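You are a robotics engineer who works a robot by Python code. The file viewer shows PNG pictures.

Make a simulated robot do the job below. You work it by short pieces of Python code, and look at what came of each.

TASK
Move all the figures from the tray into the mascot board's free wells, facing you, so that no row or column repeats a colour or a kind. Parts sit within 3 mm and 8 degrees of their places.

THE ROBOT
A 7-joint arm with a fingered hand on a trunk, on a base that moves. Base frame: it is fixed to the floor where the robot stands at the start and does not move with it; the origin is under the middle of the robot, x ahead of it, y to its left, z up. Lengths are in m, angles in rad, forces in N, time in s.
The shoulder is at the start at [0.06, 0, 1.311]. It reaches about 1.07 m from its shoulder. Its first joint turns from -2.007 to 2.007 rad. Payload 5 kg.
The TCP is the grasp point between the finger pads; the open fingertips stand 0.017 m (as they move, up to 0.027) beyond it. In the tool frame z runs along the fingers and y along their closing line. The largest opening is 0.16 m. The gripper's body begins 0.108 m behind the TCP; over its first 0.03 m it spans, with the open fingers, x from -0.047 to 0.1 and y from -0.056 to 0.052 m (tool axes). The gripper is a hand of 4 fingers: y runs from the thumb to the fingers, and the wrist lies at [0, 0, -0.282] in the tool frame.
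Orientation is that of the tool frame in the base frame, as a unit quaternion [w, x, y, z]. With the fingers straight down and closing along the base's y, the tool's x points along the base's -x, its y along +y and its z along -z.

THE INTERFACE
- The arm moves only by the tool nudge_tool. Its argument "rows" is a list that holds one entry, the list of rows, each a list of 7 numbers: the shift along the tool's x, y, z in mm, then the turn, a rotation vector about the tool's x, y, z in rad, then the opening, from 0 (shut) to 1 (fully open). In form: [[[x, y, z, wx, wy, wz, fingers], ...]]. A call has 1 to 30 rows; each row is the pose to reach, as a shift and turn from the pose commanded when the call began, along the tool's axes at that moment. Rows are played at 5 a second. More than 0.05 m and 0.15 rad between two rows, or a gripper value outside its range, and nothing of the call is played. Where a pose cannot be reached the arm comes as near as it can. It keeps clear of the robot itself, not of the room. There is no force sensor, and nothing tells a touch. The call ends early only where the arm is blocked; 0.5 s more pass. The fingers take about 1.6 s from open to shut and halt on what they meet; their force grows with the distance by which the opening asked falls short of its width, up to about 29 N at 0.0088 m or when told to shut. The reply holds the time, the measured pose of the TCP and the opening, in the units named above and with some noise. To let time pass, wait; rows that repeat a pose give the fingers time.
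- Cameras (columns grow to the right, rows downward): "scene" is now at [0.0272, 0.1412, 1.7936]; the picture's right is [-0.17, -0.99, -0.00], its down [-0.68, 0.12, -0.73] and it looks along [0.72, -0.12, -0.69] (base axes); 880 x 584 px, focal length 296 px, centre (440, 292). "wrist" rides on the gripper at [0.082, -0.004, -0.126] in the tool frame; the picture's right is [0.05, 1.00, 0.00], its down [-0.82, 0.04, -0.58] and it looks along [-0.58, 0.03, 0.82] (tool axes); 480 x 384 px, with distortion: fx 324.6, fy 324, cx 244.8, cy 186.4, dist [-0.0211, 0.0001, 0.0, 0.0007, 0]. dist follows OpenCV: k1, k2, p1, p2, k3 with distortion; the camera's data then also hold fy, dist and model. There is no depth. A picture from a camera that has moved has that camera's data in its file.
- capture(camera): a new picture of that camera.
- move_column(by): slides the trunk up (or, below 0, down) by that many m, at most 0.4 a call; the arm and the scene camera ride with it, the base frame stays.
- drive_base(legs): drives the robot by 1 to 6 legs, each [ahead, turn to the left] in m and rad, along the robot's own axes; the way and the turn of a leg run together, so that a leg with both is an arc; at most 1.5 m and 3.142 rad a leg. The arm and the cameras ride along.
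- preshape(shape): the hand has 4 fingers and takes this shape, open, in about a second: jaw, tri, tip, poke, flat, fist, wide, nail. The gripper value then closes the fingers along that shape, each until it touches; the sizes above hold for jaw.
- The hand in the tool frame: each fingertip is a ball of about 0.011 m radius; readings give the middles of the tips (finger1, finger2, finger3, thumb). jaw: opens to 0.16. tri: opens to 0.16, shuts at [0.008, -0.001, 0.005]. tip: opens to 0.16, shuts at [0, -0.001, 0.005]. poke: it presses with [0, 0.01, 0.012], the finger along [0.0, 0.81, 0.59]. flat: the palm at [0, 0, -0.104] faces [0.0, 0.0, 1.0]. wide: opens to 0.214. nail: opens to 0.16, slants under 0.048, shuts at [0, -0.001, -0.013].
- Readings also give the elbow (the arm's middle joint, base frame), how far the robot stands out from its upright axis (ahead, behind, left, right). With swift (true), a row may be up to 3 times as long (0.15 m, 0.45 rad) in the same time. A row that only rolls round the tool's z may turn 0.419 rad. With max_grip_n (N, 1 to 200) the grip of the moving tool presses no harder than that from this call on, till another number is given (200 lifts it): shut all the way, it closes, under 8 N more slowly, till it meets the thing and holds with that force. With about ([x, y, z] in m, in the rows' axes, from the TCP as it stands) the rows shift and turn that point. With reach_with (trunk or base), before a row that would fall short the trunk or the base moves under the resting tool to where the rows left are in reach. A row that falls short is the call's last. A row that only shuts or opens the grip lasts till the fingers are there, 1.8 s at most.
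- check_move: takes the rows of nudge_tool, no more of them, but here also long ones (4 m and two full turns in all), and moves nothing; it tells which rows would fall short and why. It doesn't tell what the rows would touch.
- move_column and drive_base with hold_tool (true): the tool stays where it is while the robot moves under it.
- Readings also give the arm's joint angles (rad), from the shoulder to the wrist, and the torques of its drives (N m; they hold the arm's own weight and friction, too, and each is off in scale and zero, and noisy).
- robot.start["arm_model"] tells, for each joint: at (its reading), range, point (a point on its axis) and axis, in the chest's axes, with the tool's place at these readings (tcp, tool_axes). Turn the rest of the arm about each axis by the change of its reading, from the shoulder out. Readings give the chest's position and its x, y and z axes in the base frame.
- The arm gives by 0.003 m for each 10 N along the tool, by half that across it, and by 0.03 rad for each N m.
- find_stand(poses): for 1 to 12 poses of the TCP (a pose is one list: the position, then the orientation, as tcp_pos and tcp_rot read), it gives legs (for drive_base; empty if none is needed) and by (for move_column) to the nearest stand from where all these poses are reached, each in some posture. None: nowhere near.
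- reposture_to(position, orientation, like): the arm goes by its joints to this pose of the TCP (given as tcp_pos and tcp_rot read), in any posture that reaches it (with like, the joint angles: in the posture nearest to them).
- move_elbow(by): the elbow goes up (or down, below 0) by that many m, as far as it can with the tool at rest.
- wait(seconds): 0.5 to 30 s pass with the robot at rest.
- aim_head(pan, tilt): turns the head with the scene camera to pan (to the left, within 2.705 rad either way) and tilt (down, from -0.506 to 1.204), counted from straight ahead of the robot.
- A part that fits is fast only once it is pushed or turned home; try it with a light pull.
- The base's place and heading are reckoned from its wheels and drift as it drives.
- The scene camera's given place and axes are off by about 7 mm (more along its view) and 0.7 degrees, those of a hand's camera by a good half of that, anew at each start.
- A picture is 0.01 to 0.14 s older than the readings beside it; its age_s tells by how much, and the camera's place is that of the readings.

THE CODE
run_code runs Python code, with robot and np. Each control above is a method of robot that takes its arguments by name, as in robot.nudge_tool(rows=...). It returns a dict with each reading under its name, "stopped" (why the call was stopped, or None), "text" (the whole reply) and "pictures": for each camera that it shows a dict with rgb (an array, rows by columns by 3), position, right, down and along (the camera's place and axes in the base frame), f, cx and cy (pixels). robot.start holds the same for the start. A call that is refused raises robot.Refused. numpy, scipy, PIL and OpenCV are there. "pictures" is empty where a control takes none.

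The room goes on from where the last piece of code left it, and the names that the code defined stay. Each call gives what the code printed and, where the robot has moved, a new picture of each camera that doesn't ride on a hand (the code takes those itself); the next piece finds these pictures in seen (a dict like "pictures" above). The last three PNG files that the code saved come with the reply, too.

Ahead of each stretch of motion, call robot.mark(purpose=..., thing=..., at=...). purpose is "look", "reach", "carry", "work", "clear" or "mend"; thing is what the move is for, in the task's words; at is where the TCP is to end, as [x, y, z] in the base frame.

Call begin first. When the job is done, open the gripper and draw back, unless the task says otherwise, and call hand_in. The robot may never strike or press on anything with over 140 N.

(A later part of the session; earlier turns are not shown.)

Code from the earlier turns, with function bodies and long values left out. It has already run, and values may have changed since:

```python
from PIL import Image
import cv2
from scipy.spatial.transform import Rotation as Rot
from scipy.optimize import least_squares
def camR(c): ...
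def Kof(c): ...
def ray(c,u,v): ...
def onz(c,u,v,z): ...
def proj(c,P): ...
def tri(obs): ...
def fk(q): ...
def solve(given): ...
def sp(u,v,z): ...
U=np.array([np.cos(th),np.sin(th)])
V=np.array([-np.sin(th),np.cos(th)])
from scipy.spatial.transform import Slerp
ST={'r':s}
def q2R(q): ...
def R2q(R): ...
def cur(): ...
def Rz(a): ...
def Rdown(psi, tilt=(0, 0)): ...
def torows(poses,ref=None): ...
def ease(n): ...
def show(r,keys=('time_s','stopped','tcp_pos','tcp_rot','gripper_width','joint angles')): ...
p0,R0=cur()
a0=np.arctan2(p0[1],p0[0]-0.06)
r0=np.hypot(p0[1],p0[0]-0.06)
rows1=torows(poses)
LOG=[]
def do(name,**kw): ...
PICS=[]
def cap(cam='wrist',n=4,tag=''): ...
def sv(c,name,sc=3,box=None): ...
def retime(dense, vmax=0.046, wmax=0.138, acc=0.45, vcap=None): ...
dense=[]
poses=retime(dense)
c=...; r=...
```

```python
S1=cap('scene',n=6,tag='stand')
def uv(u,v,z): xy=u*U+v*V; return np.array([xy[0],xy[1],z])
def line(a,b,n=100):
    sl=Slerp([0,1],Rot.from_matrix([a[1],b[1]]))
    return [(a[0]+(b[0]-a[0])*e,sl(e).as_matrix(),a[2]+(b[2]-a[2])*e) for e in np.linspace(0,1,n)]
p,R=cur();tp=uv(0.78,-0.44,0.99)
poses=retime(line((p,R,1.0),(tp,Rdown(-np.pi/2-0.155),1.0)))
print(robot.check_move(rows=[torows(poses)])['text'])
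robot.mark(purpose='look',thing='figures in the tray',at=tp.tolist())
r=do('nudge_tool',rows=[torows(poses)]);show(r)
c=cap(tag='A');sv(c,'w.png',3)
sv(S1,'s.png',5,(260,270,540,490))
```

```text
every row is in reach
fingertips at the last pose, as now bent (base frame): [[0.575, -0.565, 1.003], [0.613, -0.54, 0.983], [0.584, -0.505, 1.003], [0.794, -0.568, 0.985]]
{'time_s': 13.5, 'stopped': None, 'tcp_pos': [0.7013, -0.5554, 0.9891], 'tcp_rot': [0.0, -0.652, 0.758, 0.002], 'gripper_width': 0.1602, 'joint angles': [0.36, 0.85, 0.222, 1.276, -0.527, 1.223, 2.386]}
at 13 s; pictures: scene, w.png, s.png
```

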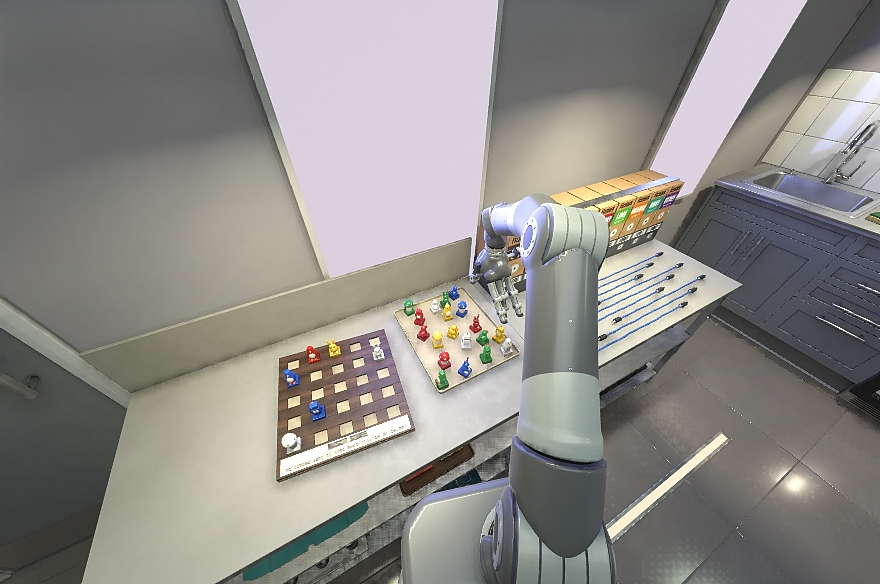

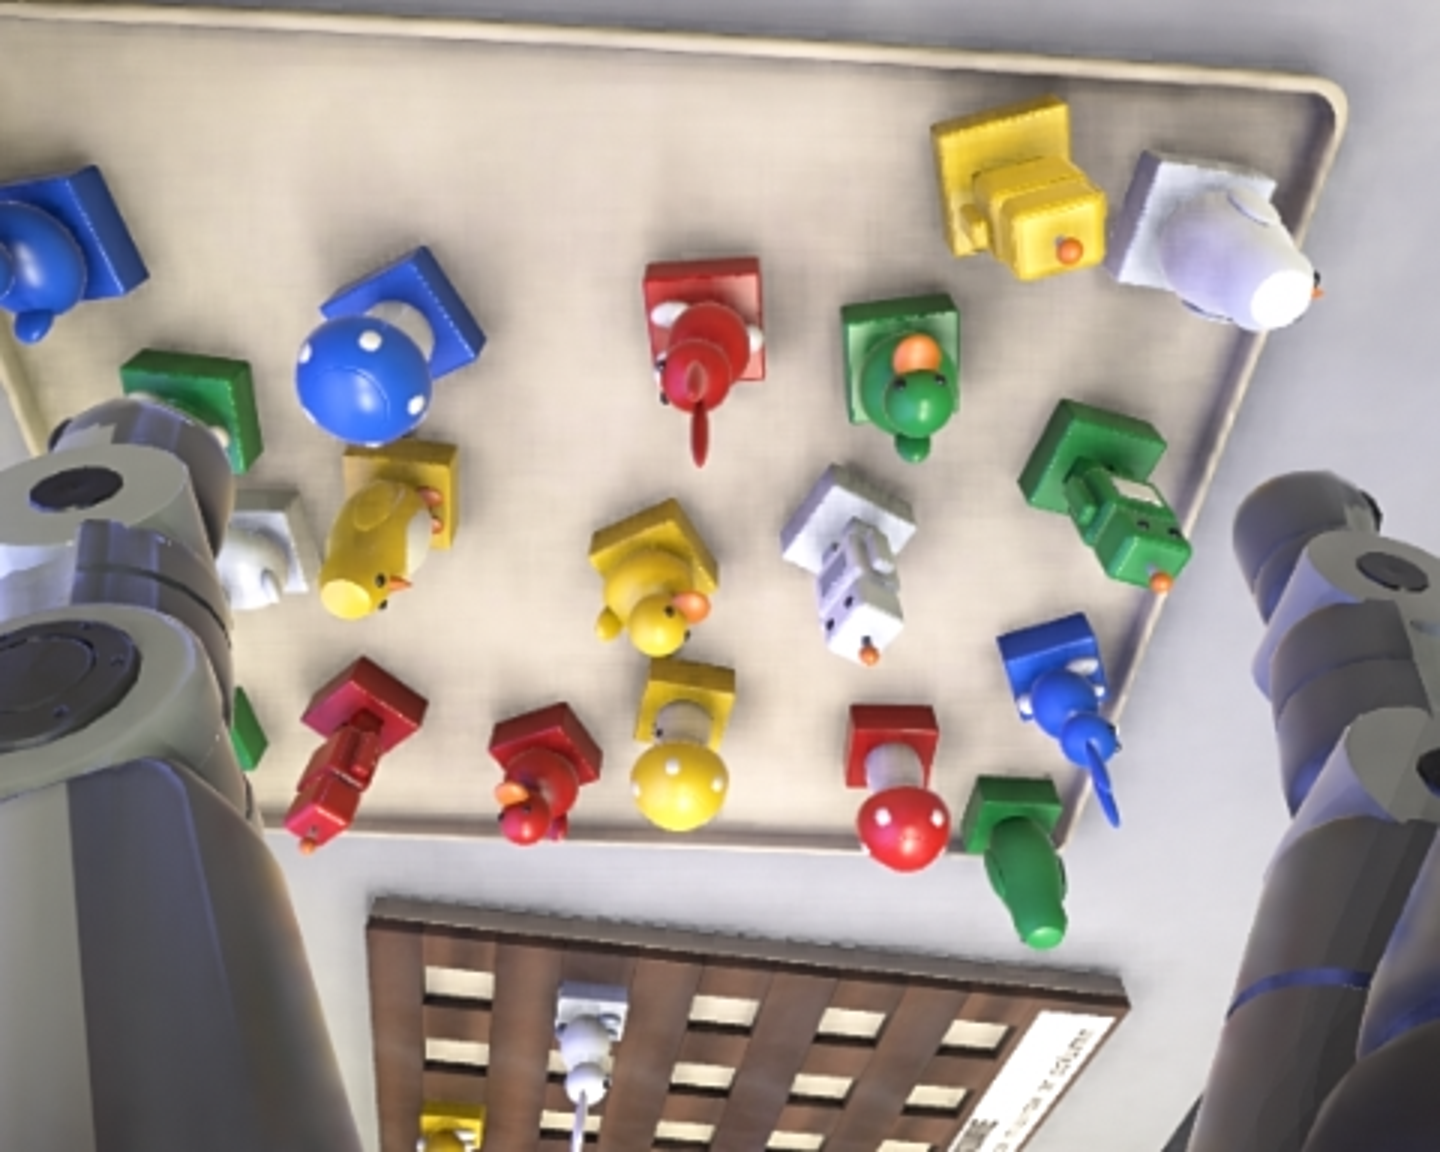

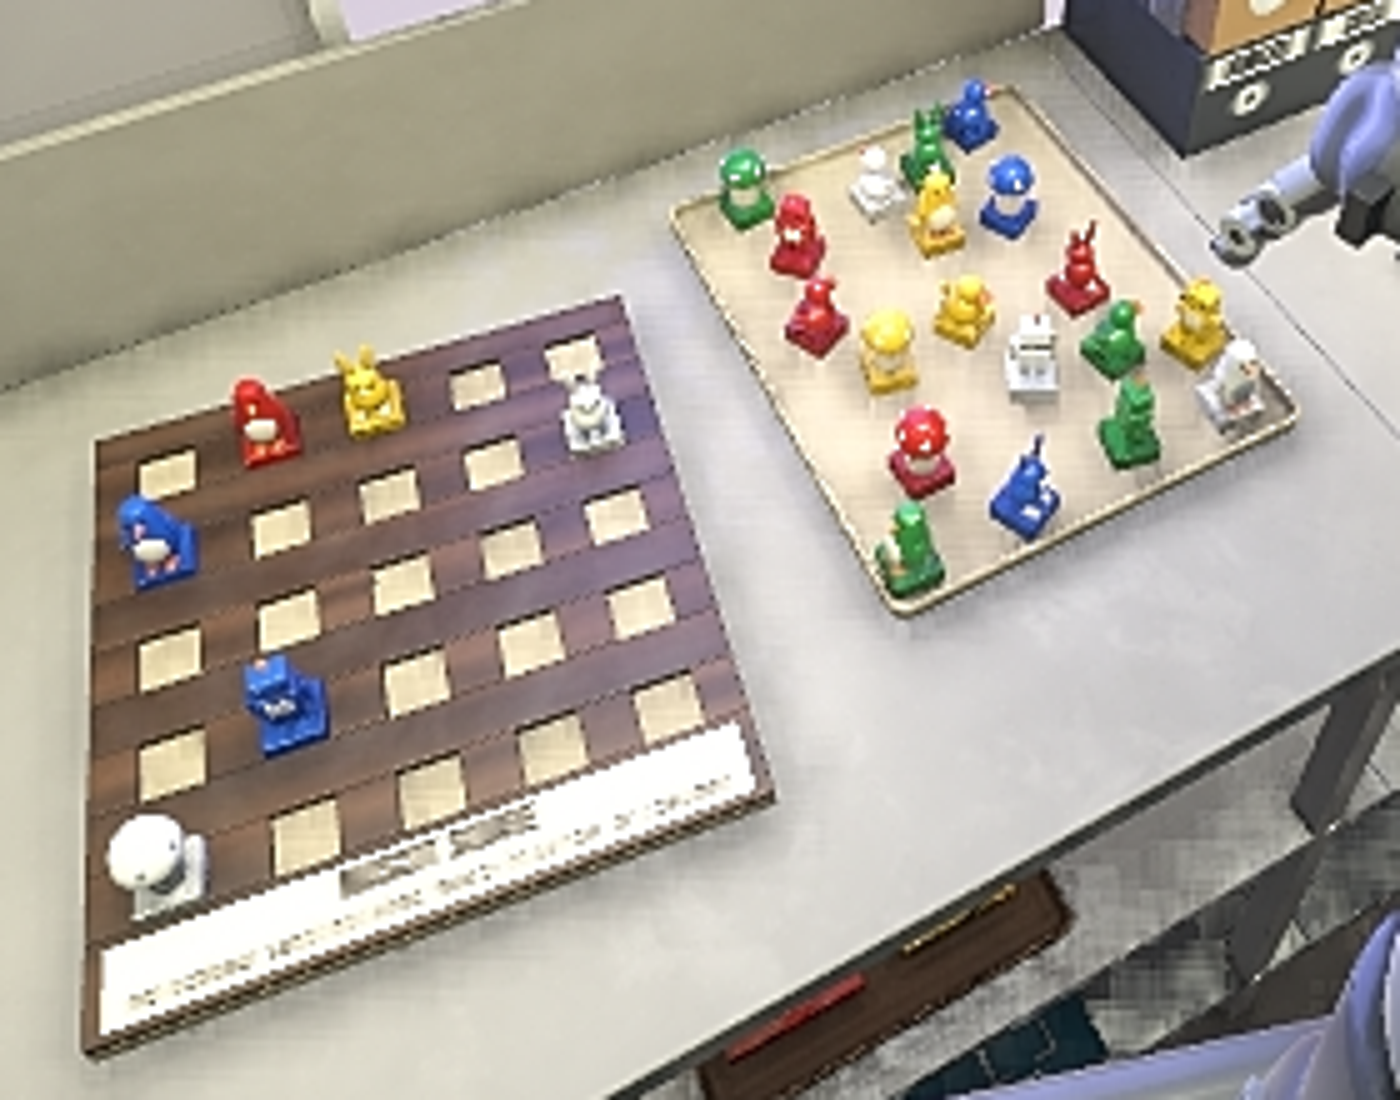

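```python
def tiltv(az,ang): # lean the fingers toward azimuth az by ang
    return (ang*np.sin(az),-ang*np.cos(az))
print(Rdown(0,tiltv(0,0.3))[:,2])
p,R=cur();tp=uv(0.90,-0.31,0.99)
poses=retime(line((p,R,1.0),(tp,Rdown(-0.155,tiltv(-0.155,0.33)),1.0)))
t=robot.check_move(rows=[torows(poses)])['text'];print(t)
assert t.startswith('every')
robot.mark(purpose='look',thing='figures in the tray',at=tp.tolist())
r=do('nudge_tool',rows=[torows(poses)]);show(r)
c=cap(tag='B');sv(c,'w.png',3)
p,R=cur();tp=uv(0.81,-0.19,0.98)
poses=retime(line((p,R,1.0),(tp,Rdown(np.pi/2-0.155),1.0)))
t=robot.check_move(rows=[torows(poses)])['text'];print(t)
assert t.startswith('every')
robot.mark(purpose='look',thing='figures in the tray',at=tp.tolist())
r=do('nudge_tool',rows=[torows(poses)]);show(r)
c=cap(tag='C');sv(c,'w2.png',3)
```

```text
[ 0.2955  0.     -0.9553]
every row is in reach
fingertips at the last pose, as now bent (base frame): [[0.846, -0.571, 1.014], [0.83, -0.534, 0.984], [0.79, -0.563, 0.994], [0.858, -0.353, 0.986]]
{'time_s': 16.7, 'stopped': None, 'tcp_pos': [0.8414, -0.4443, 0.9903], 'tcp_rot': [0.016, 0.983, -0.077, 0.166], 'gripper_width': 0.1602, 'joint angles': [0.401, 0.871, 0.593, 1.417, -0.745, 0.791, 1.382]}
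every row is in reach
fingertips at the last pose, as now bent (base frame): [[0.9, -0.303, 0.995], [0.861, -0.327, 0.974], [0.891, -0.362, 0.995], [0.68, -0.298, 0.976]]
{'time_s': 19.9, 'stopped': None, 'tcp_pos': [0.7723, -0.3145, 0.9794], 'tcp_rot': [-0.001, 0.76, 0.65, 0.0], 'gripper_width': 0.1602, 'joint angles': [0.365, 0.887, 0.799, 1.515, -1.033, 1.225, -0.024]}
at 20 s; pictures: scene, w.png, w2.png
```

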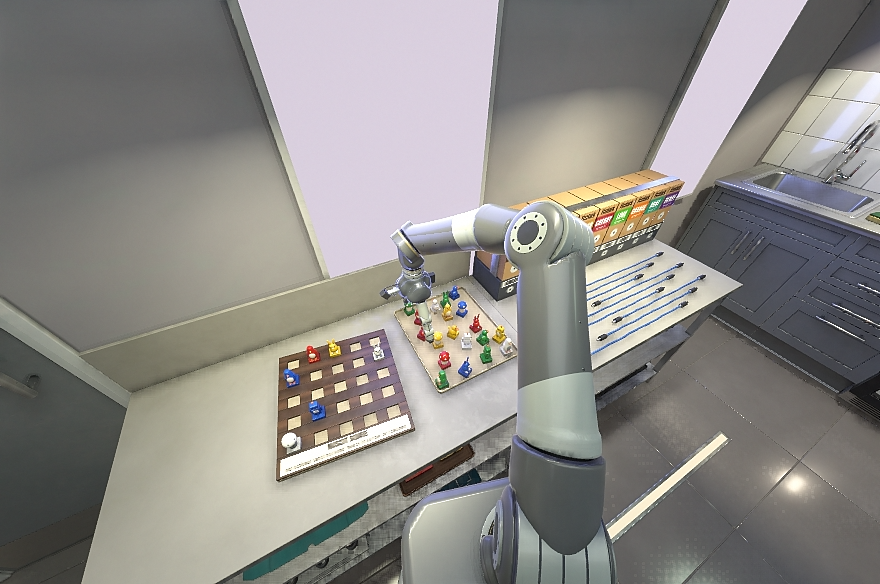

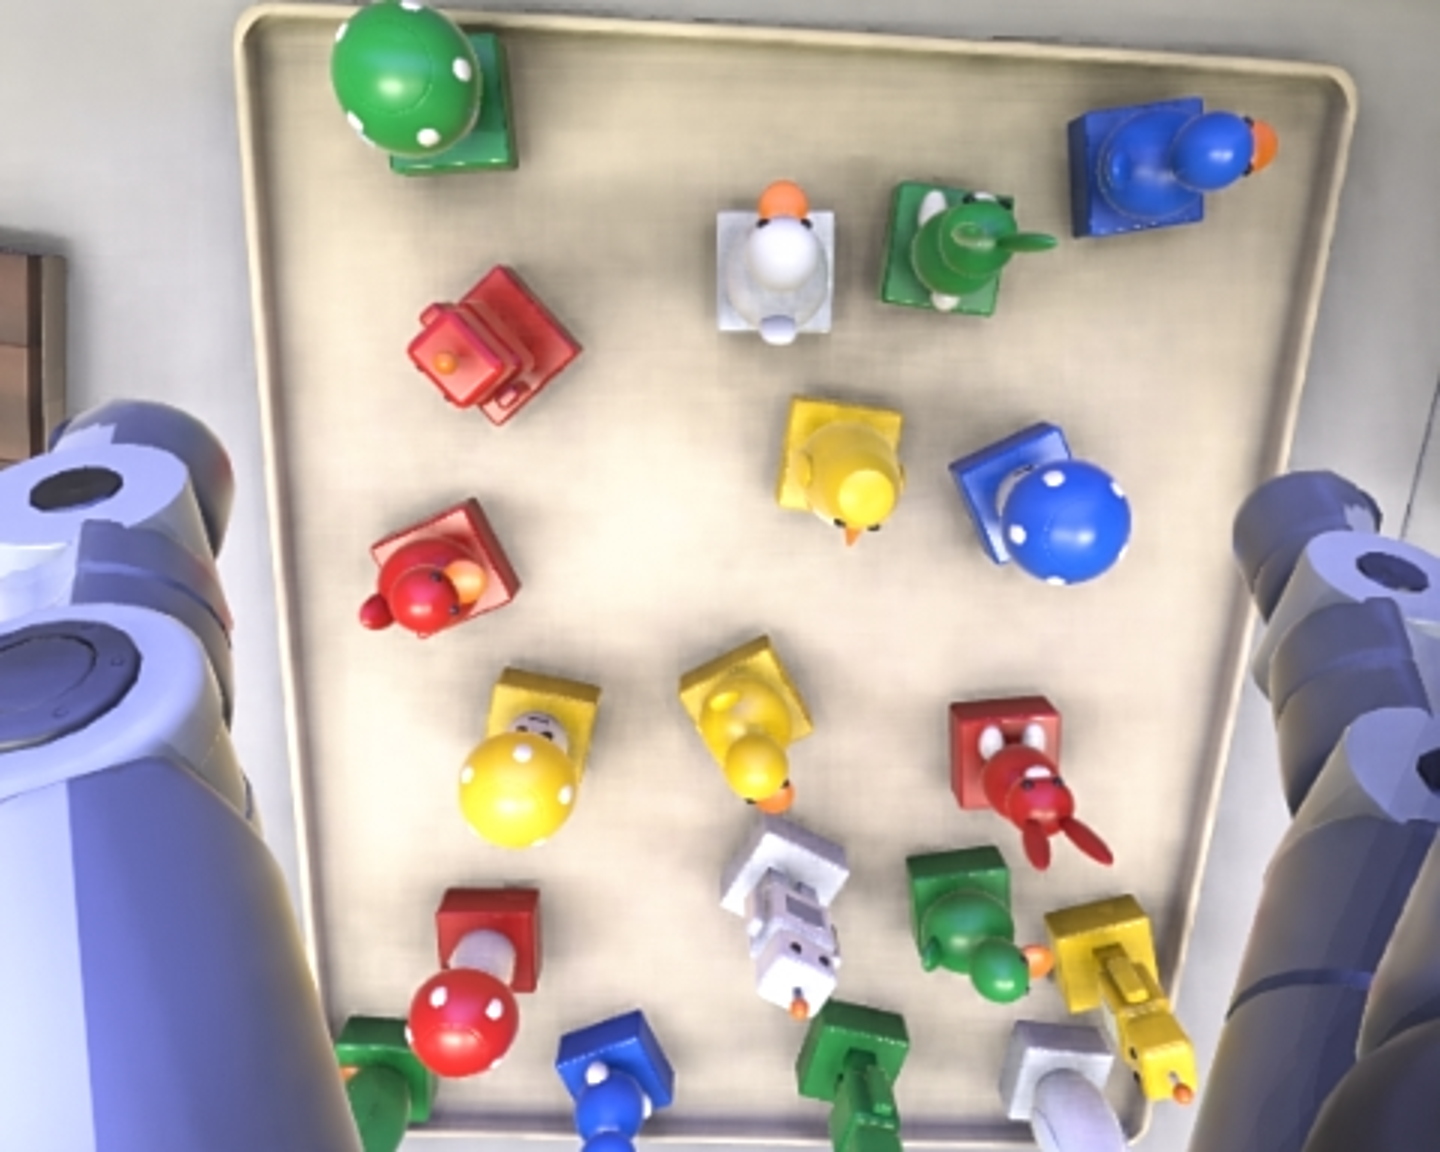

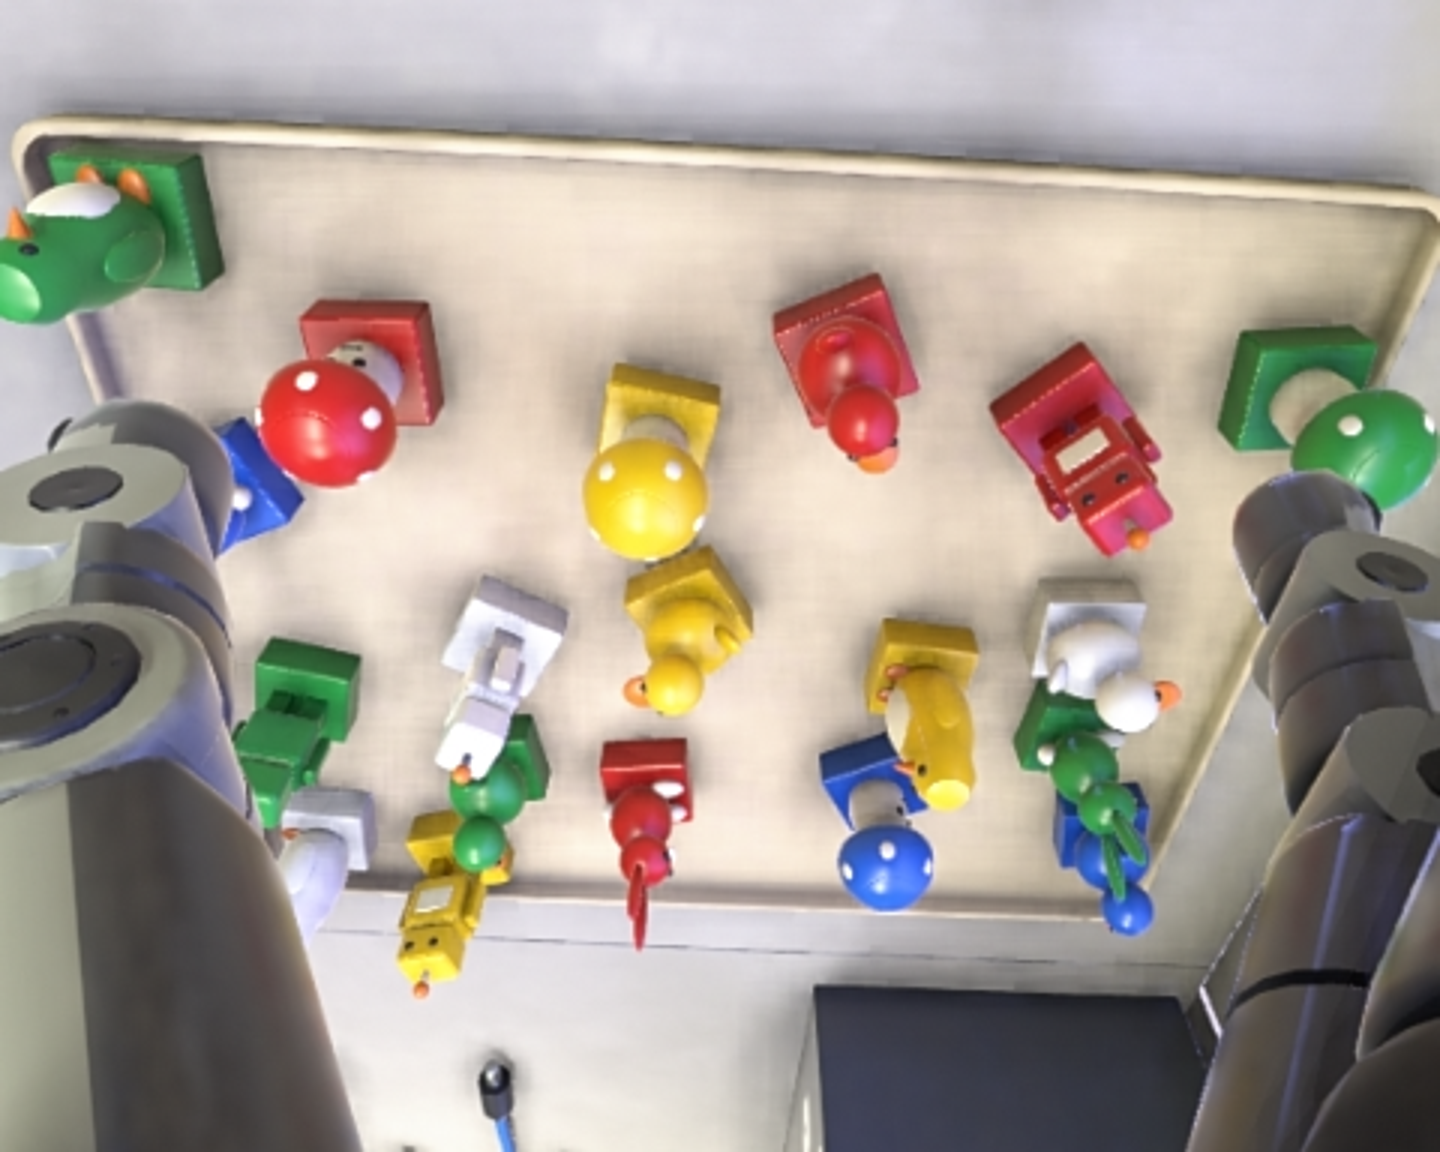

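```python
ps=[];Rs=[]
for i in range(8):
    c=robot.capture(camera='wrist')['pictures']['wrist'];ps.append(c['position']);Rs.append(np.r_[c['right'],c['along']])
print(np.std(ps,0),np.std(Rs,0))
for c in PICS:
    if c['cam']=='wrist':
        p=np.array(c['st']['tcp_pos']);R=q2R(c['st']['tcp_rot'])
        print(c['id'],c['tag'],R.T@(c['position']-p),Rot.from_matrix(R.T@camR(c)).as_rotvec())
def px(X,Y,sc): return ((X+0.5)/sc-0.5,(Y+0.5)/sc-0.5)
def blob(c,u,v,kind,rad=6):
    im=c['rgb'].astype(float);H,W_=im.shape[:2]
    for it in range(3):
        yy,xx=np.mgrid[0:H,0:W_];m=(xx-u)**2+(yy-v)**2<=rad*rad
        R_,G_,B_=im[...,0],im[...,1],im[...,2]
        if kind=='white':
            f=im.min(2);lo=np.percentile(f[m],25);hi=f[m].max();w=np.clip((f-lo)/(hi-lo)*2-0.4,0,1)*m
        else:
            w=((R_>G_*1.35)&(G_>B_*1.1)&(G_>R_*0.33))*m*1.0
        if w.sum()<1: return u,v
        u=(w*xx).sum()/w.sum();v=(w*yy).sum()/w.sum()
    return u,v
FE={'YXa':{4:(1070,251),5:(1181,1093),6:(421,990)},
'GXa':{4:(1161,582),2:(193,182),1:(261,125)},
'WXa':{4:(868,655),5:(799,1007),6:(462,774),2:(15,203),1:(121,141)},
'RXa':{4:(308,845),5:(444,362),6:(1138,539)},
'BMs0':{5:(1053,479),4:(305,354),6:(928,868)},
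'BMs1':{5:(1117,488),4:(371,340)},
'BMs4':{5:(1016,533),6:(887,849)},
'BMs3':{5:(1055,581),6:(848,872)},
'YMs0':{5:(522,753),4:(636,788),6:(699,522)},
'YMs1':{5:(566,795),4:(671,767)},
'YMs4':{5:(467,774),6:(671,470)},
'RMs1':{5:(438,997),6:(371,418)},
'RMs2':{5:(494,1008),4:(881,816)},
'RMs0':{5:(412,1031),6:(306,380)},
}
PO={}
for k,o in FE.items():
    PO[k]={i:px(*xy,3 if i>=4 else 2) for i,xy in o.items()}
    P,e=tri([(PICS[i],*x) for i,x in PO[k].items()]);print(k,P,np.round(np.array(e)*1000,1))
```

```text
[0. 0. 0.] [0. 0. 0. 0. 0. 0.]
0 front [ 0.0826 -0.0053 -0.1258] [-0.4916 -0.4669  1.4664]
1 driven [ 0.0825 -0.0053 -0.1246] [-0.4893 -0.4651  1.4657]
2 low [ 0.0811 -0.0034 -0.1244] [-0.4903 -0.4656  1.4643]
4 A [ 0.0807 -0.0041 -0.1263] [-0.4917 -0.4673  1.4684]
5 B [ 0.0822 -0.0048 -0.1252] [-0.4903 -0.4686  1.4661]
6 C [ 0.0829 -0.0047 -0.1264] [-0.4889 -0.4658  1.4703]
YXa [ 0.6258 -0.5597  0.9007] [0.6 0.7 0.3]
GXa [ 0.5918 -0.466   0.9007] [1.2 1.1 0.3]
WXa [ 0.6727 -0.4469  0.8999] [1.1 1.2 0.1 1.  1.1]
RXa [ 0.8667 -0.3791  0.9011] [0.4 0.3 0.5]
BMs0 [ 0.8175 -0.5383  0.8728] [6.9 4.6 3.9]
BMs1 [ 0.8052 -0.5472  0.8681] [5.9 5.9]
BMs4 [ 0.8037 -0.518   0.8829] [0.2 0.2]
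BMs3 [ 0.7894 -0.5279  0.8841] [0.1 0.1]
YMs0 [ 0.7545 -0.3749  0.8816] [0.5 0.3 0.4]
YMs1 [ 0.7401 -0.3855  0.8827] [0.4 0.4]
YMs4 [ 0.7496 -0.3578  0.8819] [0.2 0.2]
RMs1 [ 0.6751 -0.3344  0.8824] [0.7 0.7]
RMs2 [ 0.6681 -0.351   0.8818] [0.4 0.4]
RMs0 [ 0.6615 -0.3229  0.8807] [0.4 0.4]
at 20 s; pictures: none, as the robot has not moved
```

```python
for k in ('BMs0','BMs1'): PO.pop(k,None)
CAL=np.zeros(6)
def cc(c,cal=None):
    cal=CAL if cal is None else cal
    if c['cam']!='wrist': return c
    R=camR(c);R2=R@Rot.from_rotvec(cal[3:]).as_matrix();d=dict(c)
    d['position']=np.array(c['position'])+R@cal[:3];d['right'],d['down'],d['along']=R2.T;return d
keys=list(PO)
def res(x):
    o=[]
    for j,k in enumerate(keys):
        for i,uv_ in PO[k].items(): o+=list(proj(cc(PICS[i],x[:6]),x[6+3*j:9+3*j])[0]-uv_)
    return np.r_[np.array(o)/0.3,x[:3]/0.004,x[3:6]/0.007]
x0=np.r_[np.zeros(6),np.concatenate([tri([(PICS[i],*x) for i,x in PO[k].items()])[0] for k in keys])]
so=least_squares(res,x0,x_scale=0.001);print(so.x[:6],np.std(so.fun[:-6])*0.3,np.sqrt(np.diag(np.linalg.inv(so.jac.T@so.jac)))[:6]);print(so.x[6:].reshape(-1,3))
CAL=so.x[:6].copy()
def montage(items,name,ncol=4,size=380):
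    n=len(items);nr=(n+ncol-1)//ncol;M=Image.new('RGB',(ncol*size,nr*size))
    for i,im in enumerate(items): M.paste(im.resize((size,size),Image.BICUBIC),((i%ncol)*size,(i//ncol)*size))
    M.save(name)
def crop(i,X,Y,h=36): return Image.fromarray(PICS[i]['rgb']).crop((int(X/3)-h,int(Y/3)-h,int(X/3)+h,int(Y/3)+h))
montage([crop(6,1080,450,42),crop(4,850,565,42),crop(5,1120,1000,42),crop(6,110,240,42),crop(6,925,710,42),crop(4,1020,860,42),crop(5,1020,785,42),crop(6,650,840,42),crop(6,690,630,42),crop(6,1100,660,42),crop(5,480,980,42),crop(6,880,820,42)],'m.png')
```

```text
[-0.0016 -0.0009  0.0008  0.0023  0.0048 -0.0074] 0.2290199986149092 [0.0004 0.0006 0.0005 0.0013 0.0014 0.0008]
[[ 0.6266 -0.5612  0.8982]
 [ 0.5922 -0.4664  0.8992]
 [ 0.6731 -0.4467  0.8983]
 [ 0.867  -0.3779  0.8988]
 [ 0.8049 -0.5184  0.8797]
 [ 0.7905 -0.5285  0.8809]
 [ 0.7543 -0.3747  0.8791]
 [ 0.7399 -0.3854  0.88  ]
 [ 0.7492 -0.3577  0.8791]
 [ 0.6741 -0.3348  0.8796]
 [ 0.6672 -0.3514  0.879 ]
 [ 0.6603 -0.3234  0.8778]]
at 20 s; pictures: m.png
```

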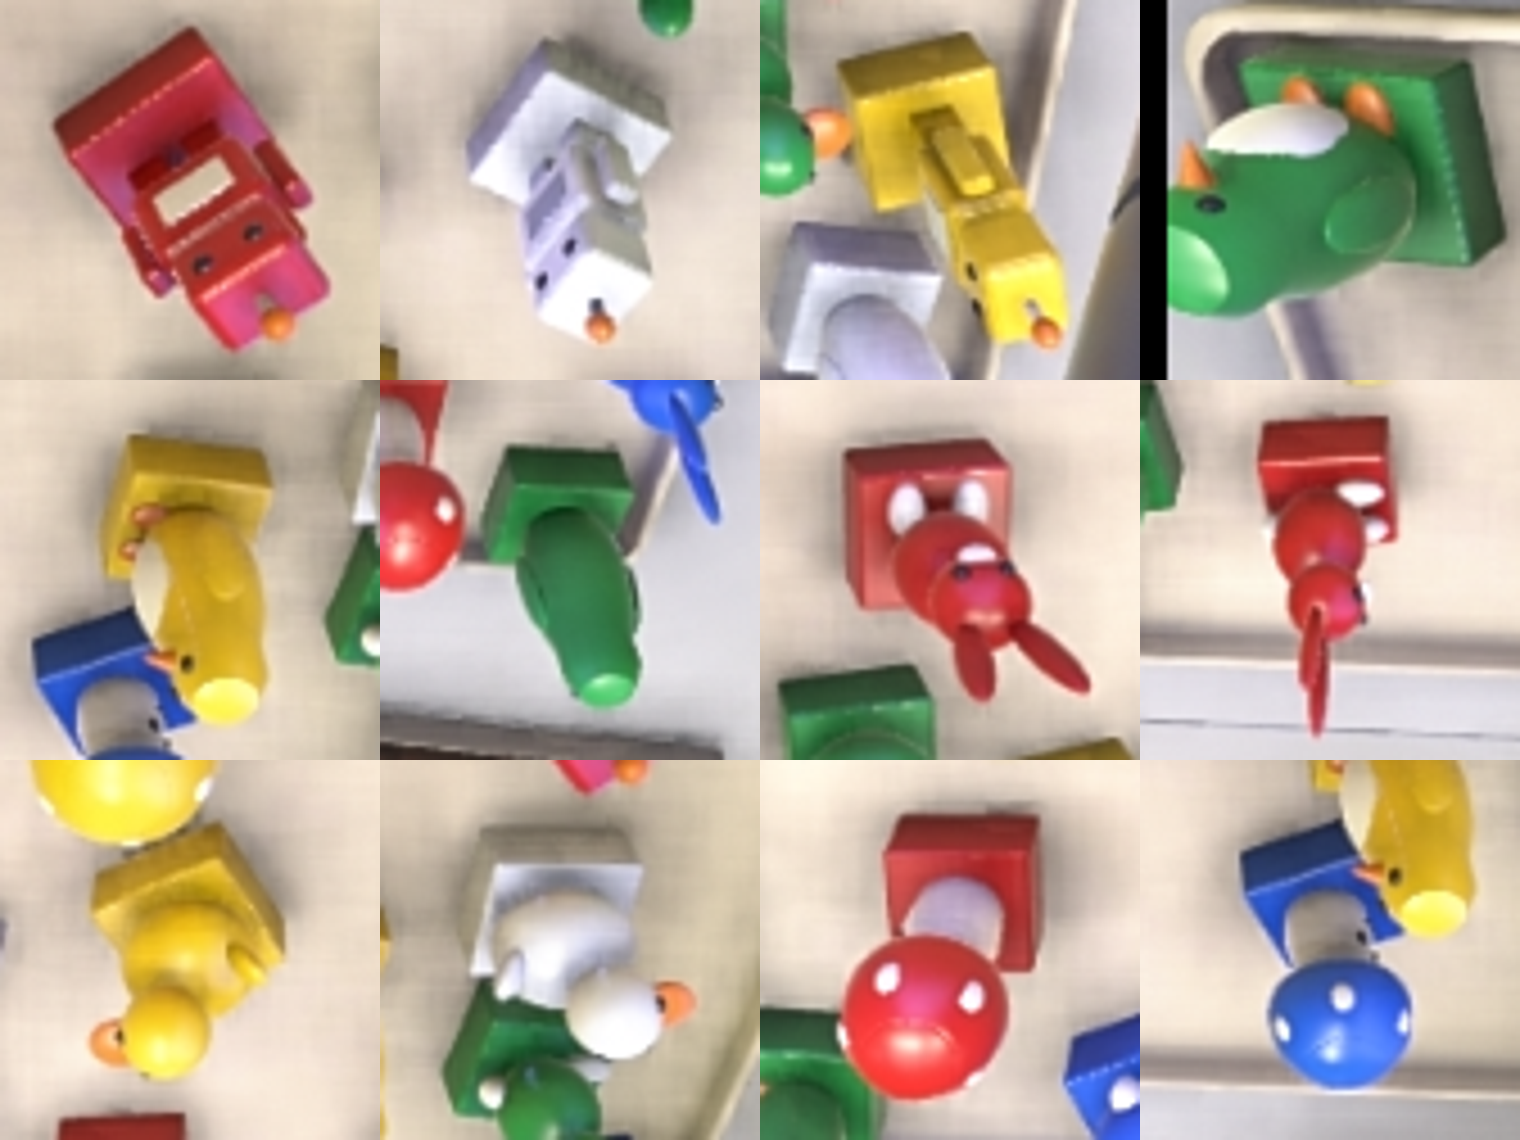

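```python
MC=[(6,1080,450),(4,850,565),(5,1120,1000),(6,110,240),(6,925,710),(4,1020,860),(5,1020,785),(6,650,840),(6,690,630),(6,1100,660),(5,480,980),(6,880,820)]
def mp(X,Y):
    t=(Y//380)*4+X//380;i,a,b=MC[t]
    return (cc(PICS[i]),int(a/3)-42+(X%380+0.5)*84/380-0.5,int(b/3)-42+(Y%380+0.5)*84/380-0.5)
def p3(i,X,Y,sc=3): return (cc(PICS[i]),*px(X,Y,sc))
def T(*o):
    P,e=tri(o);return P,round(max(e)*1000,1)
a=T(mp(859,476),mp(1390,460));b=T(mp(1011,470),mp(1396,541));c_=T(mp(864,609),mp(1260,465));d=T(mp(843,450),mp(1387,417));e=T(mp(849,586),mp(1264,423))
print(a,b,c_,d,e,np.linalg.norm(a[0]-b[0]),np.linalg.norm(a[0]-c_[0]),sep='\n')
def rad(i,P,dpx,sc=3):
    c=cc(PICS[i]);return dpx/sc/2/324.3*((P-c['position'])@c['along'])
print('rabbit head',h:=T(p3(5,1040,802),p3(6,646,862),p3(4,694,376)),rad(4,h[0],68))
print('rabbit body',h:=T(p3(5,1020,780),p3(6,641,815),p3(4,708,343)),rad(4,h[0],82))
print('ear tips',T(p3(5,1039,862),p3(6,630,915)),T(p3(5,1109,860),p3(6,640,945)))
print('duck head WD',h:=T(p3(5,785,253),p3(6,1127,701)),rad(5,h[0],76))
print('duck body WD',h:=T(p3(5,778,272),p3(6,1094,658)),rad(5,h[0],96),rad(6,h[0],98))
print('duck beak WD',h:=T(p3(5,784,203),p3(6,1163,695)),rad(5,h[0],48))
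print('duck tail WD',h:=T(p3(5,779,330),p3(6,1057,680)),rad(5,h[0],36))
print('WD plinth',[onz(*p3(5,*x),a[0][2]) for x in ((717,211),(834,211),(831,333),(718,331))])
print('peng top YP',h:=T(p3(5,866,495),p3(6,947,793),p3(4,345,598)),rad(5,h[0],56))
print('peng beak',T(p3(5,852,545),p3(6,895,767),p3(4,411,584)),'body r',rad(5,h[0]-[0,0,0.03],104))
print('mush cap YM',h:=T(p3(5,518,790),p3(6,645,497),p3(4,680,783)),rad(6,h[0],124))
print('robot head top RX',[T(p3(5,*x),p3(6,*y)) for x,y in (((408,352),(1175,513)),((467,409),(1111,558)))])
```

```text
(array([ 0.7325, -0.5093,  0.8428]), np.float64(0.2))
(array([ 0.7294, -0.5432,  0.8407]), np.float64(0.6))
(array([ 0.6985, -0.5096,  0.8412]), np.float64(0.2))
(array([ 0.7312, -0.5095,  0.8269]), np.float64(0.0))
(array([ 0.6974, -0.5091,  0.8273]), np.float64(1.1))
0.034182626442781736
0.03404644286685934
rabbit head (array([ 0.716 , -0.527 ,  0.8717]), np.float64(0.6)) 0.009151833831717329
rabbit body (array([ 0.7123, -0.5269,  0.8498]), np.float64(0.2)) 0.01178095089043826
ear tips (array([ 0.7149, -0.5171,  0.9011]), np.float64(1.0)) (array([ 0.7145, -0.5362,  0.9011]), np.float64(0.2))
duck head WD (array([ 0.8843, -0.4624,  0.8711]), np.float64(0.1)) 0.009820753771680254
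duck body WD (array([ 0.8797, -0.4616,  0.8501]), np.float64(0.1)) 0.013465640402063155 0.016820806839891542
duck beak WD (array([ 0.8968, -0.4634,  0.8687]), np.float64(0.2)) 0.006175594399302057
duck tail WD (array([ 0.8642, -0.4599,  0.8614]), np.float64(0.2)) 0.004928638679438054
WD plinth [array([ 0.898 , -0.4464,  0.8428]), array([ 0.8948, -0.4794,  0.8428]), array([ 0.861 , -0.4761,  0.8428]), array([ 0.8649, -0.4432,  0.8428])]
peng top YP (array([ 0.8226, -0.4767,  0.8919]), np.float64(0.3)) 0.007152826990099649
peng beak (array([ 0.807 , -0.4733,  0.8824]), np.float64(0.6)) body r 0.014824321637717339
mush cap YM (array([ 0.7394, -0.3694,  0.8728]), np.float64(0.5)) 0.017261908557025148
robot head top RX [(array([ 0.8721, -0.3698,  0.9019]), np.float64(2.0)), (array([ 0.8577, -0.3814,  0.9028]), np.float64(2.0))]
at 20 s; pictures: none, as the robot has not moved
```

```python
from scipy.ndimage import map_coordinates, gaussian_filter
def E(c,r,rx=0): return dict(t='e',c=np.array(c,float)/1000,r=np.array(r,float)/1000,R=Rot.from_rotvec([rx,0,0]).as_matrix())
def Bx(c,r): return dict(t='b',c=np.array(c,float)/1000,r=np.array(r,float)/1000,R=np.eye(3))
PL=Bx((0,0,7.5),(17,17,7.5))
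MOD={'R':[PL,E((-1.5,0,25),(12,12,13)),E((1,0,45),(9.2,9.2,9.2)),E((0,7,63),(2,3.3,13),-0.22),E((0,-7,63),(2,3.3,13),0.22),E((8,6,17),(6,3.5,2.5)),E((8,-6,17),(6,3.5,2.5)),E((-13,0,21),(3.5,3.5,3.5))],
'D':[PL,E((0,0,24),(16.5,13.3,11)),E((4.5,0,44.6),(9.8,9.8,9.8)),E((17,0,42),(6.5,6.2,2.2)),E((-15.5,0,35),(4,4.9,4))],
'P':[PL,E((0,0,32),(14.5,14.5,21)),E((0,0,55),(10.3,10.3,12)),E((12,5,16.5),(5,3,2)),E((12,-5,16.5),(5,3,2))],
'M':[PL,E((0,0,27),(10,10,30)),E((0,0,46),(17.3,17.3,12))],
'X':[PL,Bx((0,0,38),(7.5,11,11)),Bx((0,0,57),(8,9.3,7)),E((0,0,72),(2.8,2.8,2.8)),Bx((0,0,21),(4,8,6)),Bx((0,13.5,38),(2.5,2.5,8)),Bx((0,-13.5,38),(2.5,2.5,8))]}
def hit(pr,o,D,grow=0.0):
    # o (3), D (n,3) in the figure frame; returns entry parameter t (inf if none), the point being at t=1
    r=pr['r']+grow;o2=(pr['R'].T@(o-pr['c']))/r;D2=(D@pr['R'])/r
    if pr['t']=='e':
        a=(D2*D2).sum(1);b=D2@o2;c=o2@o2-1;q=b*b-a*c
        return np.where(q>0,(-b-np.sqrt(np.maximum(q,0)))/a,np.inf)
    with np.errstate(divide='ignore',invalid='ignore'):
        t1=(-1-o2)/D2;t2=(1-o2)/D2
    lo=np.minimum(t1,t2).max(1);hi=np.maximum(t1,t2).min(1)
    return np.where(lo<hi,lo,np.inf)
def contour(pr,o,step=0.002):
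    # unit-frame contour points, tangents, flag (1 silhouette, 0 crease)
    o2=(pr['R'].T@(o-pr['c']))/pr['r']
    if pr['t']=='e':
        d=np.linalg.norm(o2);n=o2/d;a=np.cross(n,[0.3,0.5,0.8]);a/=np.linalg.norm(a);b=np.cross(n,a)
        m=max(10,int(2*np.pi*pr['r'].mean()/step));t=np.arange(m)*2*np.pi/m;rr=np.sqrt(1-1/d**2)
        return n/d+rr*(np.outer(np.cos(t),a)+np.outer(np.sin(t),b)),np.outer(-np.sin(t),a)+np.outer(np.cos(t),b),np.ones(m)
    P=[];Tn=[];F=[]
    for ax in range(3):
        i,j=[k for k in range(3) if k!=ax]
        for si in(-1,1):
            for sj in(-1,1):
                nf=int(o2[i]*si>1)+int(o2[j]*sj>1)
                if nf==0: continue
                L=pr['r'][ax];m=max(2,int(2*(L-0.002)/step)+1);e=max(0.3,1-0.0025/L)
                p=np.zeros((m,3));p[:,ax]=np.linspace(-e,e,m);p[:,i]=si;p[:,j]=sj;tt=np.zeros((m,3));tt[:,ax]=1
                P.append(p);Tn.append(tt);F.append(np.full(m,2-nf))
    return np.vstack(P),np.vstack(Tn),np.concatenate(F)
def u2f(pr,Pu): return (Pu*pr['r'])@pr['R'].T+pr['c']
def occluded(Pw,o,figs,skip=None,grow=0.0008):
    occ=np.zeros(len(Pw),bool);Dw=Pw-o;L=np.linalg.norm(Dw,axis=1)
    for k,(t,R) in figs.items():
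        cc_=t+R@[0,0,0.038]-o;al=Dw@cc_/L
        if np.sqrt(np.maximum(cc_@cc_-al**2,0)).min()>0.05: continue
        of=R.T@(o-t);D=Dw@R
        for j,pr in enumerate(MOD[k[1]]):
            if skip==(k,j): continue
            occ|=hit(pr,of,D,grow)<1
    return occ
MASK_OPEN=np.zeros((384,480),np.uint8)
cv2.fillPoly(MASK_OPEN,[np.array([(0,430),(40,430),(75,392),(160,390),(225,430),(242,490),(240,780),(275,820),(372,1152),(0,1152)])//3,np.array([(1440,525),(1385,490),(1335,462),(1260,465),(1222,520),(1250,620),(1245,680),(1268,800),(1180,1152),(1440,1152)])//3],1)
MASK_JAW=MASK_OPEN.copy();MASK_JAW[85:,370:]=1
def maskof(c): return c.get('mask',MASK_JAW if c['id']<2 else MASK_OPEN)
def prep(c):
    if 'sm' not in c: c['sm']=np.dstack([gaussian_filter(c['rgb'][...,k].astype(np.float32),0.5) for k in range(3)])
    return c['sm']
def search(c,uv_,n,rng):
    sm=prep(c);ts=np.arange(-rng-0.5,rng+0.51,0.25);tg=np.c_[-n[:,1],n[:,0]]
    prof=0
    for off in(-1,0,1):
        X=uv_[:,None,0]+ts*n[:,None,0]+off*tg[:,None,0];Y=uv_[:,None,1]+ts*n[:,None,1]+off*tg[:,None,1]
        prof=prof+np.stack([map_coordinates(sm[...,k],[Y,X],order=1,mode='nearest') for k in range(3)],-1)/3
    g=np.linalg.norm(prof[:,4:]-prof[:,:-4],axis=2);tc=ts[2:-2]
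    g2=g*np.exp(-0.5*(tc/(rng*1.0))**2);i=np.clip(g2.argmax(1),1,len(tc)-2);ar=np.arange(len(i))
    w=np.exp(-0.5*((tc[None]-tc[i][:,None])/0.8)**2)*np.maximum(g-0.5*g[ar,i][:,None],0)
    d=(w*tc).sum(1)/np.maximum(w.sum(1),1e-6)
    ok=(i>1)&(i<len(tc)-2)
    return d,g[ar,i]*ok
def samples(c,k,figs,prims=None,step=0.002):
    c2=cc(c);o=np.array(c2['position']);t,R=figs[k];out=[];mk=maskof(c) if c['cam']=='wrist' else np.zeros(c['rgb'].shape[:2],np.uint8);H,W_=mk.shape
    if (t-o)@c2['along']<0.05: return out
    for j,pr in enumerate(MOD[k[1]]):
        if prims is not None and j not in prims: continue
        Pu,Tu,F=contour(pr,R.T@(o-t),step);Pw=u2f(pr,Pu)@R.T+t;a=proj(c2,Pw);b=proj(c2,u2f(pr,Pu+0.01*Tu)@R.T+t)
        tg=b-a;tg/=np.linalg.norm(tg,axis=1)[:,None]+1e-12;n=np.c_[-tg[:,1],tg[:,0]]
        ok=(a[:,0]>3)&(a[:,0]<W_-4)&(a[:,1]>3)&(a[:,1]<H-4)
        if not ok.any(): continue
        ok[ok]&=mk[a[ok,1].round().astype(int),a[ok,0].round().astype(int)]==0
        if not ok.any(): continue
        ok[ok]&=~occluded(Pw[ok],o,figs,(k,j))
        if ok.any(): out.append(dict(c=c,k=k,j=j,Pu=Pu[ok],a=a[ok],n=n[ok],F=F[ok]))
    return out
def measure(ss,rng,gmin=10):
    for s_ in ss:
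        d,g=search(s_['c'],s_['a'],s_['n'],rng);s_['m']=s_['a']+d[:,None]*s_['n']
        s_['w']=np.clip((g-gmin)/25,0,1)*np.where(s_['F']>0,1,0.5)
    return ss
def resid(s_,pose,cam=None,pr=None):
    t,R=pose;pr=pr or MOD[s_['k'][1]][s_['j']]
    return ((proj(cam or cc(s_['c']),u2f(pr,s_['Pu'])@R.T+t)-s_['m'])*s_['n']).sum(1)*s_['w']
def overlay(c,figs,name=None,sc=3,box=None,extra=None):
    im=cv2.resize(c['rgb'],None,fx=sc,fy=sc,interpolation=cv2.INTER_CUBIC)
    for k in figs:
        for s_ in samples(c,k,figs,step=0.0012):
            for a in s_['a']: cv2.circle(im,tuple(((a+0.5)*sc-0.5).round().astype(int).tolist()),1,(255,0,255) if s_['j']==0 else (0,0,0),-1)
    if extra is not None:
        for a in proj(cc(c),extra):
            if np.abs(a).max()<2000: cv2.circle(im,tuple(((a+0.5)*sc-0.5).round().astype(int).tolist()),1,(0,255,255),-1)
    im=Image.fromarray(im)
    if box: im=im.crop([int(b*sc) for b in box])
    if name: im.save(name)
    return im
ZT=0.8268
# plinth-top centres and headings, read from views B and C
init=dict(GM=(5,445,100,3),RX=(5,493,345,225),RD=(5,440,570,25),WD=(5,775,272,90),GR=(5,955,248,85),BD=(5,1147,167,8),YP=(5,843,465,263),BM=(5,1025,502,115),YM=(5,541,740,80),YD=(5,746,714,300),RR=(5,1010,762,93),WX=(5,786,890,60),GD=(5,966,918,5),YX=(5,1108,966,190),RM=(5,487,947,180),GP=(6,122,222,0),BR=(4,1058,683,20),GX=(4,1097,474,-8),WP=(4,1200,228,265))
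FIG={}
for k,(i,X,Y,a) in init.items():
    P=onz(*p3(i,X,Y),ZT+0.015);P[2]=ZT
    if k=='GP': a=180
    FIG[k]=(P,Rz(np.radians(a-90-8.9+3)))
def fit_one(k,cams,figs,rngs=(5,3,2,1.5),prims=(0,),freez=False):
    for rng in rngs:
        ss=measure([s_ for c in cams for s_ in samples(c,k,figs,prims)],rng);t,R=figs[k];cs={id(s_['c']):cc(s_['c']) for s_ in ss}
        mk=lambda x:(t+np.array([x[0],x[1],x[3] if freez else 0])*0.001,Rz(x[2]*0.03)@R)
        so=least_squares(lambda x:np.concatenate([resid(s_,mk(x),cs[id(s_['c'])]) for s_ in ss]+[x*0.01]),np.zeros(4),loss='cauchy',f_scale=rng/4)
        figs[k]=mk(so.x)
    return np.median(np.abs(so.fun[so.fun!=0])),int((so.fun!=0).sum())
def yaw(R): return np.arctan2(R[1,0],R[0,0])
cams=[PICS[i] for i in(1,2,4,5,6)]
for k in FIG:
    e=fit_one(k,cams,FIG,(6,5,3,2,1.5));print(k,FIG[k][0],round(np.degrees(yaw(FIG[k][1])),1),e)
for i in(4,5,6): overlay(PICS[i],FIG,f'o{i}.png')
```

```text
GM [ 0.9344 -0.3734  0.8268] -92.9 (np.float64(0.20861928576464214), 205)
RX [ 0.8669 -0.3779  0.8268] 125.0 (np.float64(0.21634983023075754), 246)
RD [ 0.7997 -0.3489  0.8268] -72.1 (np.float64(0.2774634328504255), 301)
WD [ 0.8796 -0.4613  0.8268] -5.8 (np.float64(0.22812026832314058), 215)
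GR [ 0.8807 -0.5127  0.8268] -13.4 (np.float64(0.22574916819581128), 219)
BD [ 0.8982 -0.5695  0.8268] -86.6 (np.float64(0.2164560605607062), 211)
YP [ 0.8219 -0.4763  0.8268] 165.7 (np.float64(0.2700431467751641), 252)
BM [ 0.8046 -0.5342  0.8268] 21.6 (np.float64(0.35455947168172824), 243)
YM [ 0.7397 -0.3703  0.8268] -19.3 (np.float64(0.28794801374365825), 359)
YD [ 0.7419 -0.4401  0.8268] -158.8 (np.float64(0.2731514524155675), 375)
RR [ 0.7136 -0.5262  0.8268] -1.8 (np.float64(0.3703564407717258), 269)
WX [ 0.6731 -0.4475  0.8268] -35.3 (np.float64(0.19969958928535594), 378)
GD [ 0.6557 -0.5092  0.8268] -87.0 (np.float64(0.2789018830423857), 308)
YX [ 0.6277 -0.5605  0.8268] 98.3 (np.float64(0.2910535012432132), 226)
RM [ 0.6592 -0.3393  0.8268] 82.1 (np.float64(0.2326211070169409), 414)
GP [ 0.6071 -0.2913  0.8268] 77.9 (np.float64(0.22109907963314337), 385)
BR [ 0.5963 -0.3767  0.8268] -73.3 (np.float64(0.3028265735404549), 414)
GX [ 0.5927 -0.466   0.8268] -111.6 (np.float64(0.21653378553695163), 444)
WP [ 0.5745 -0.5435  0.8268] 166.1 (np.float64(0.1392760569514961), 241)
at 20 s; pictures: o4.png, o5.png, o6.png
```

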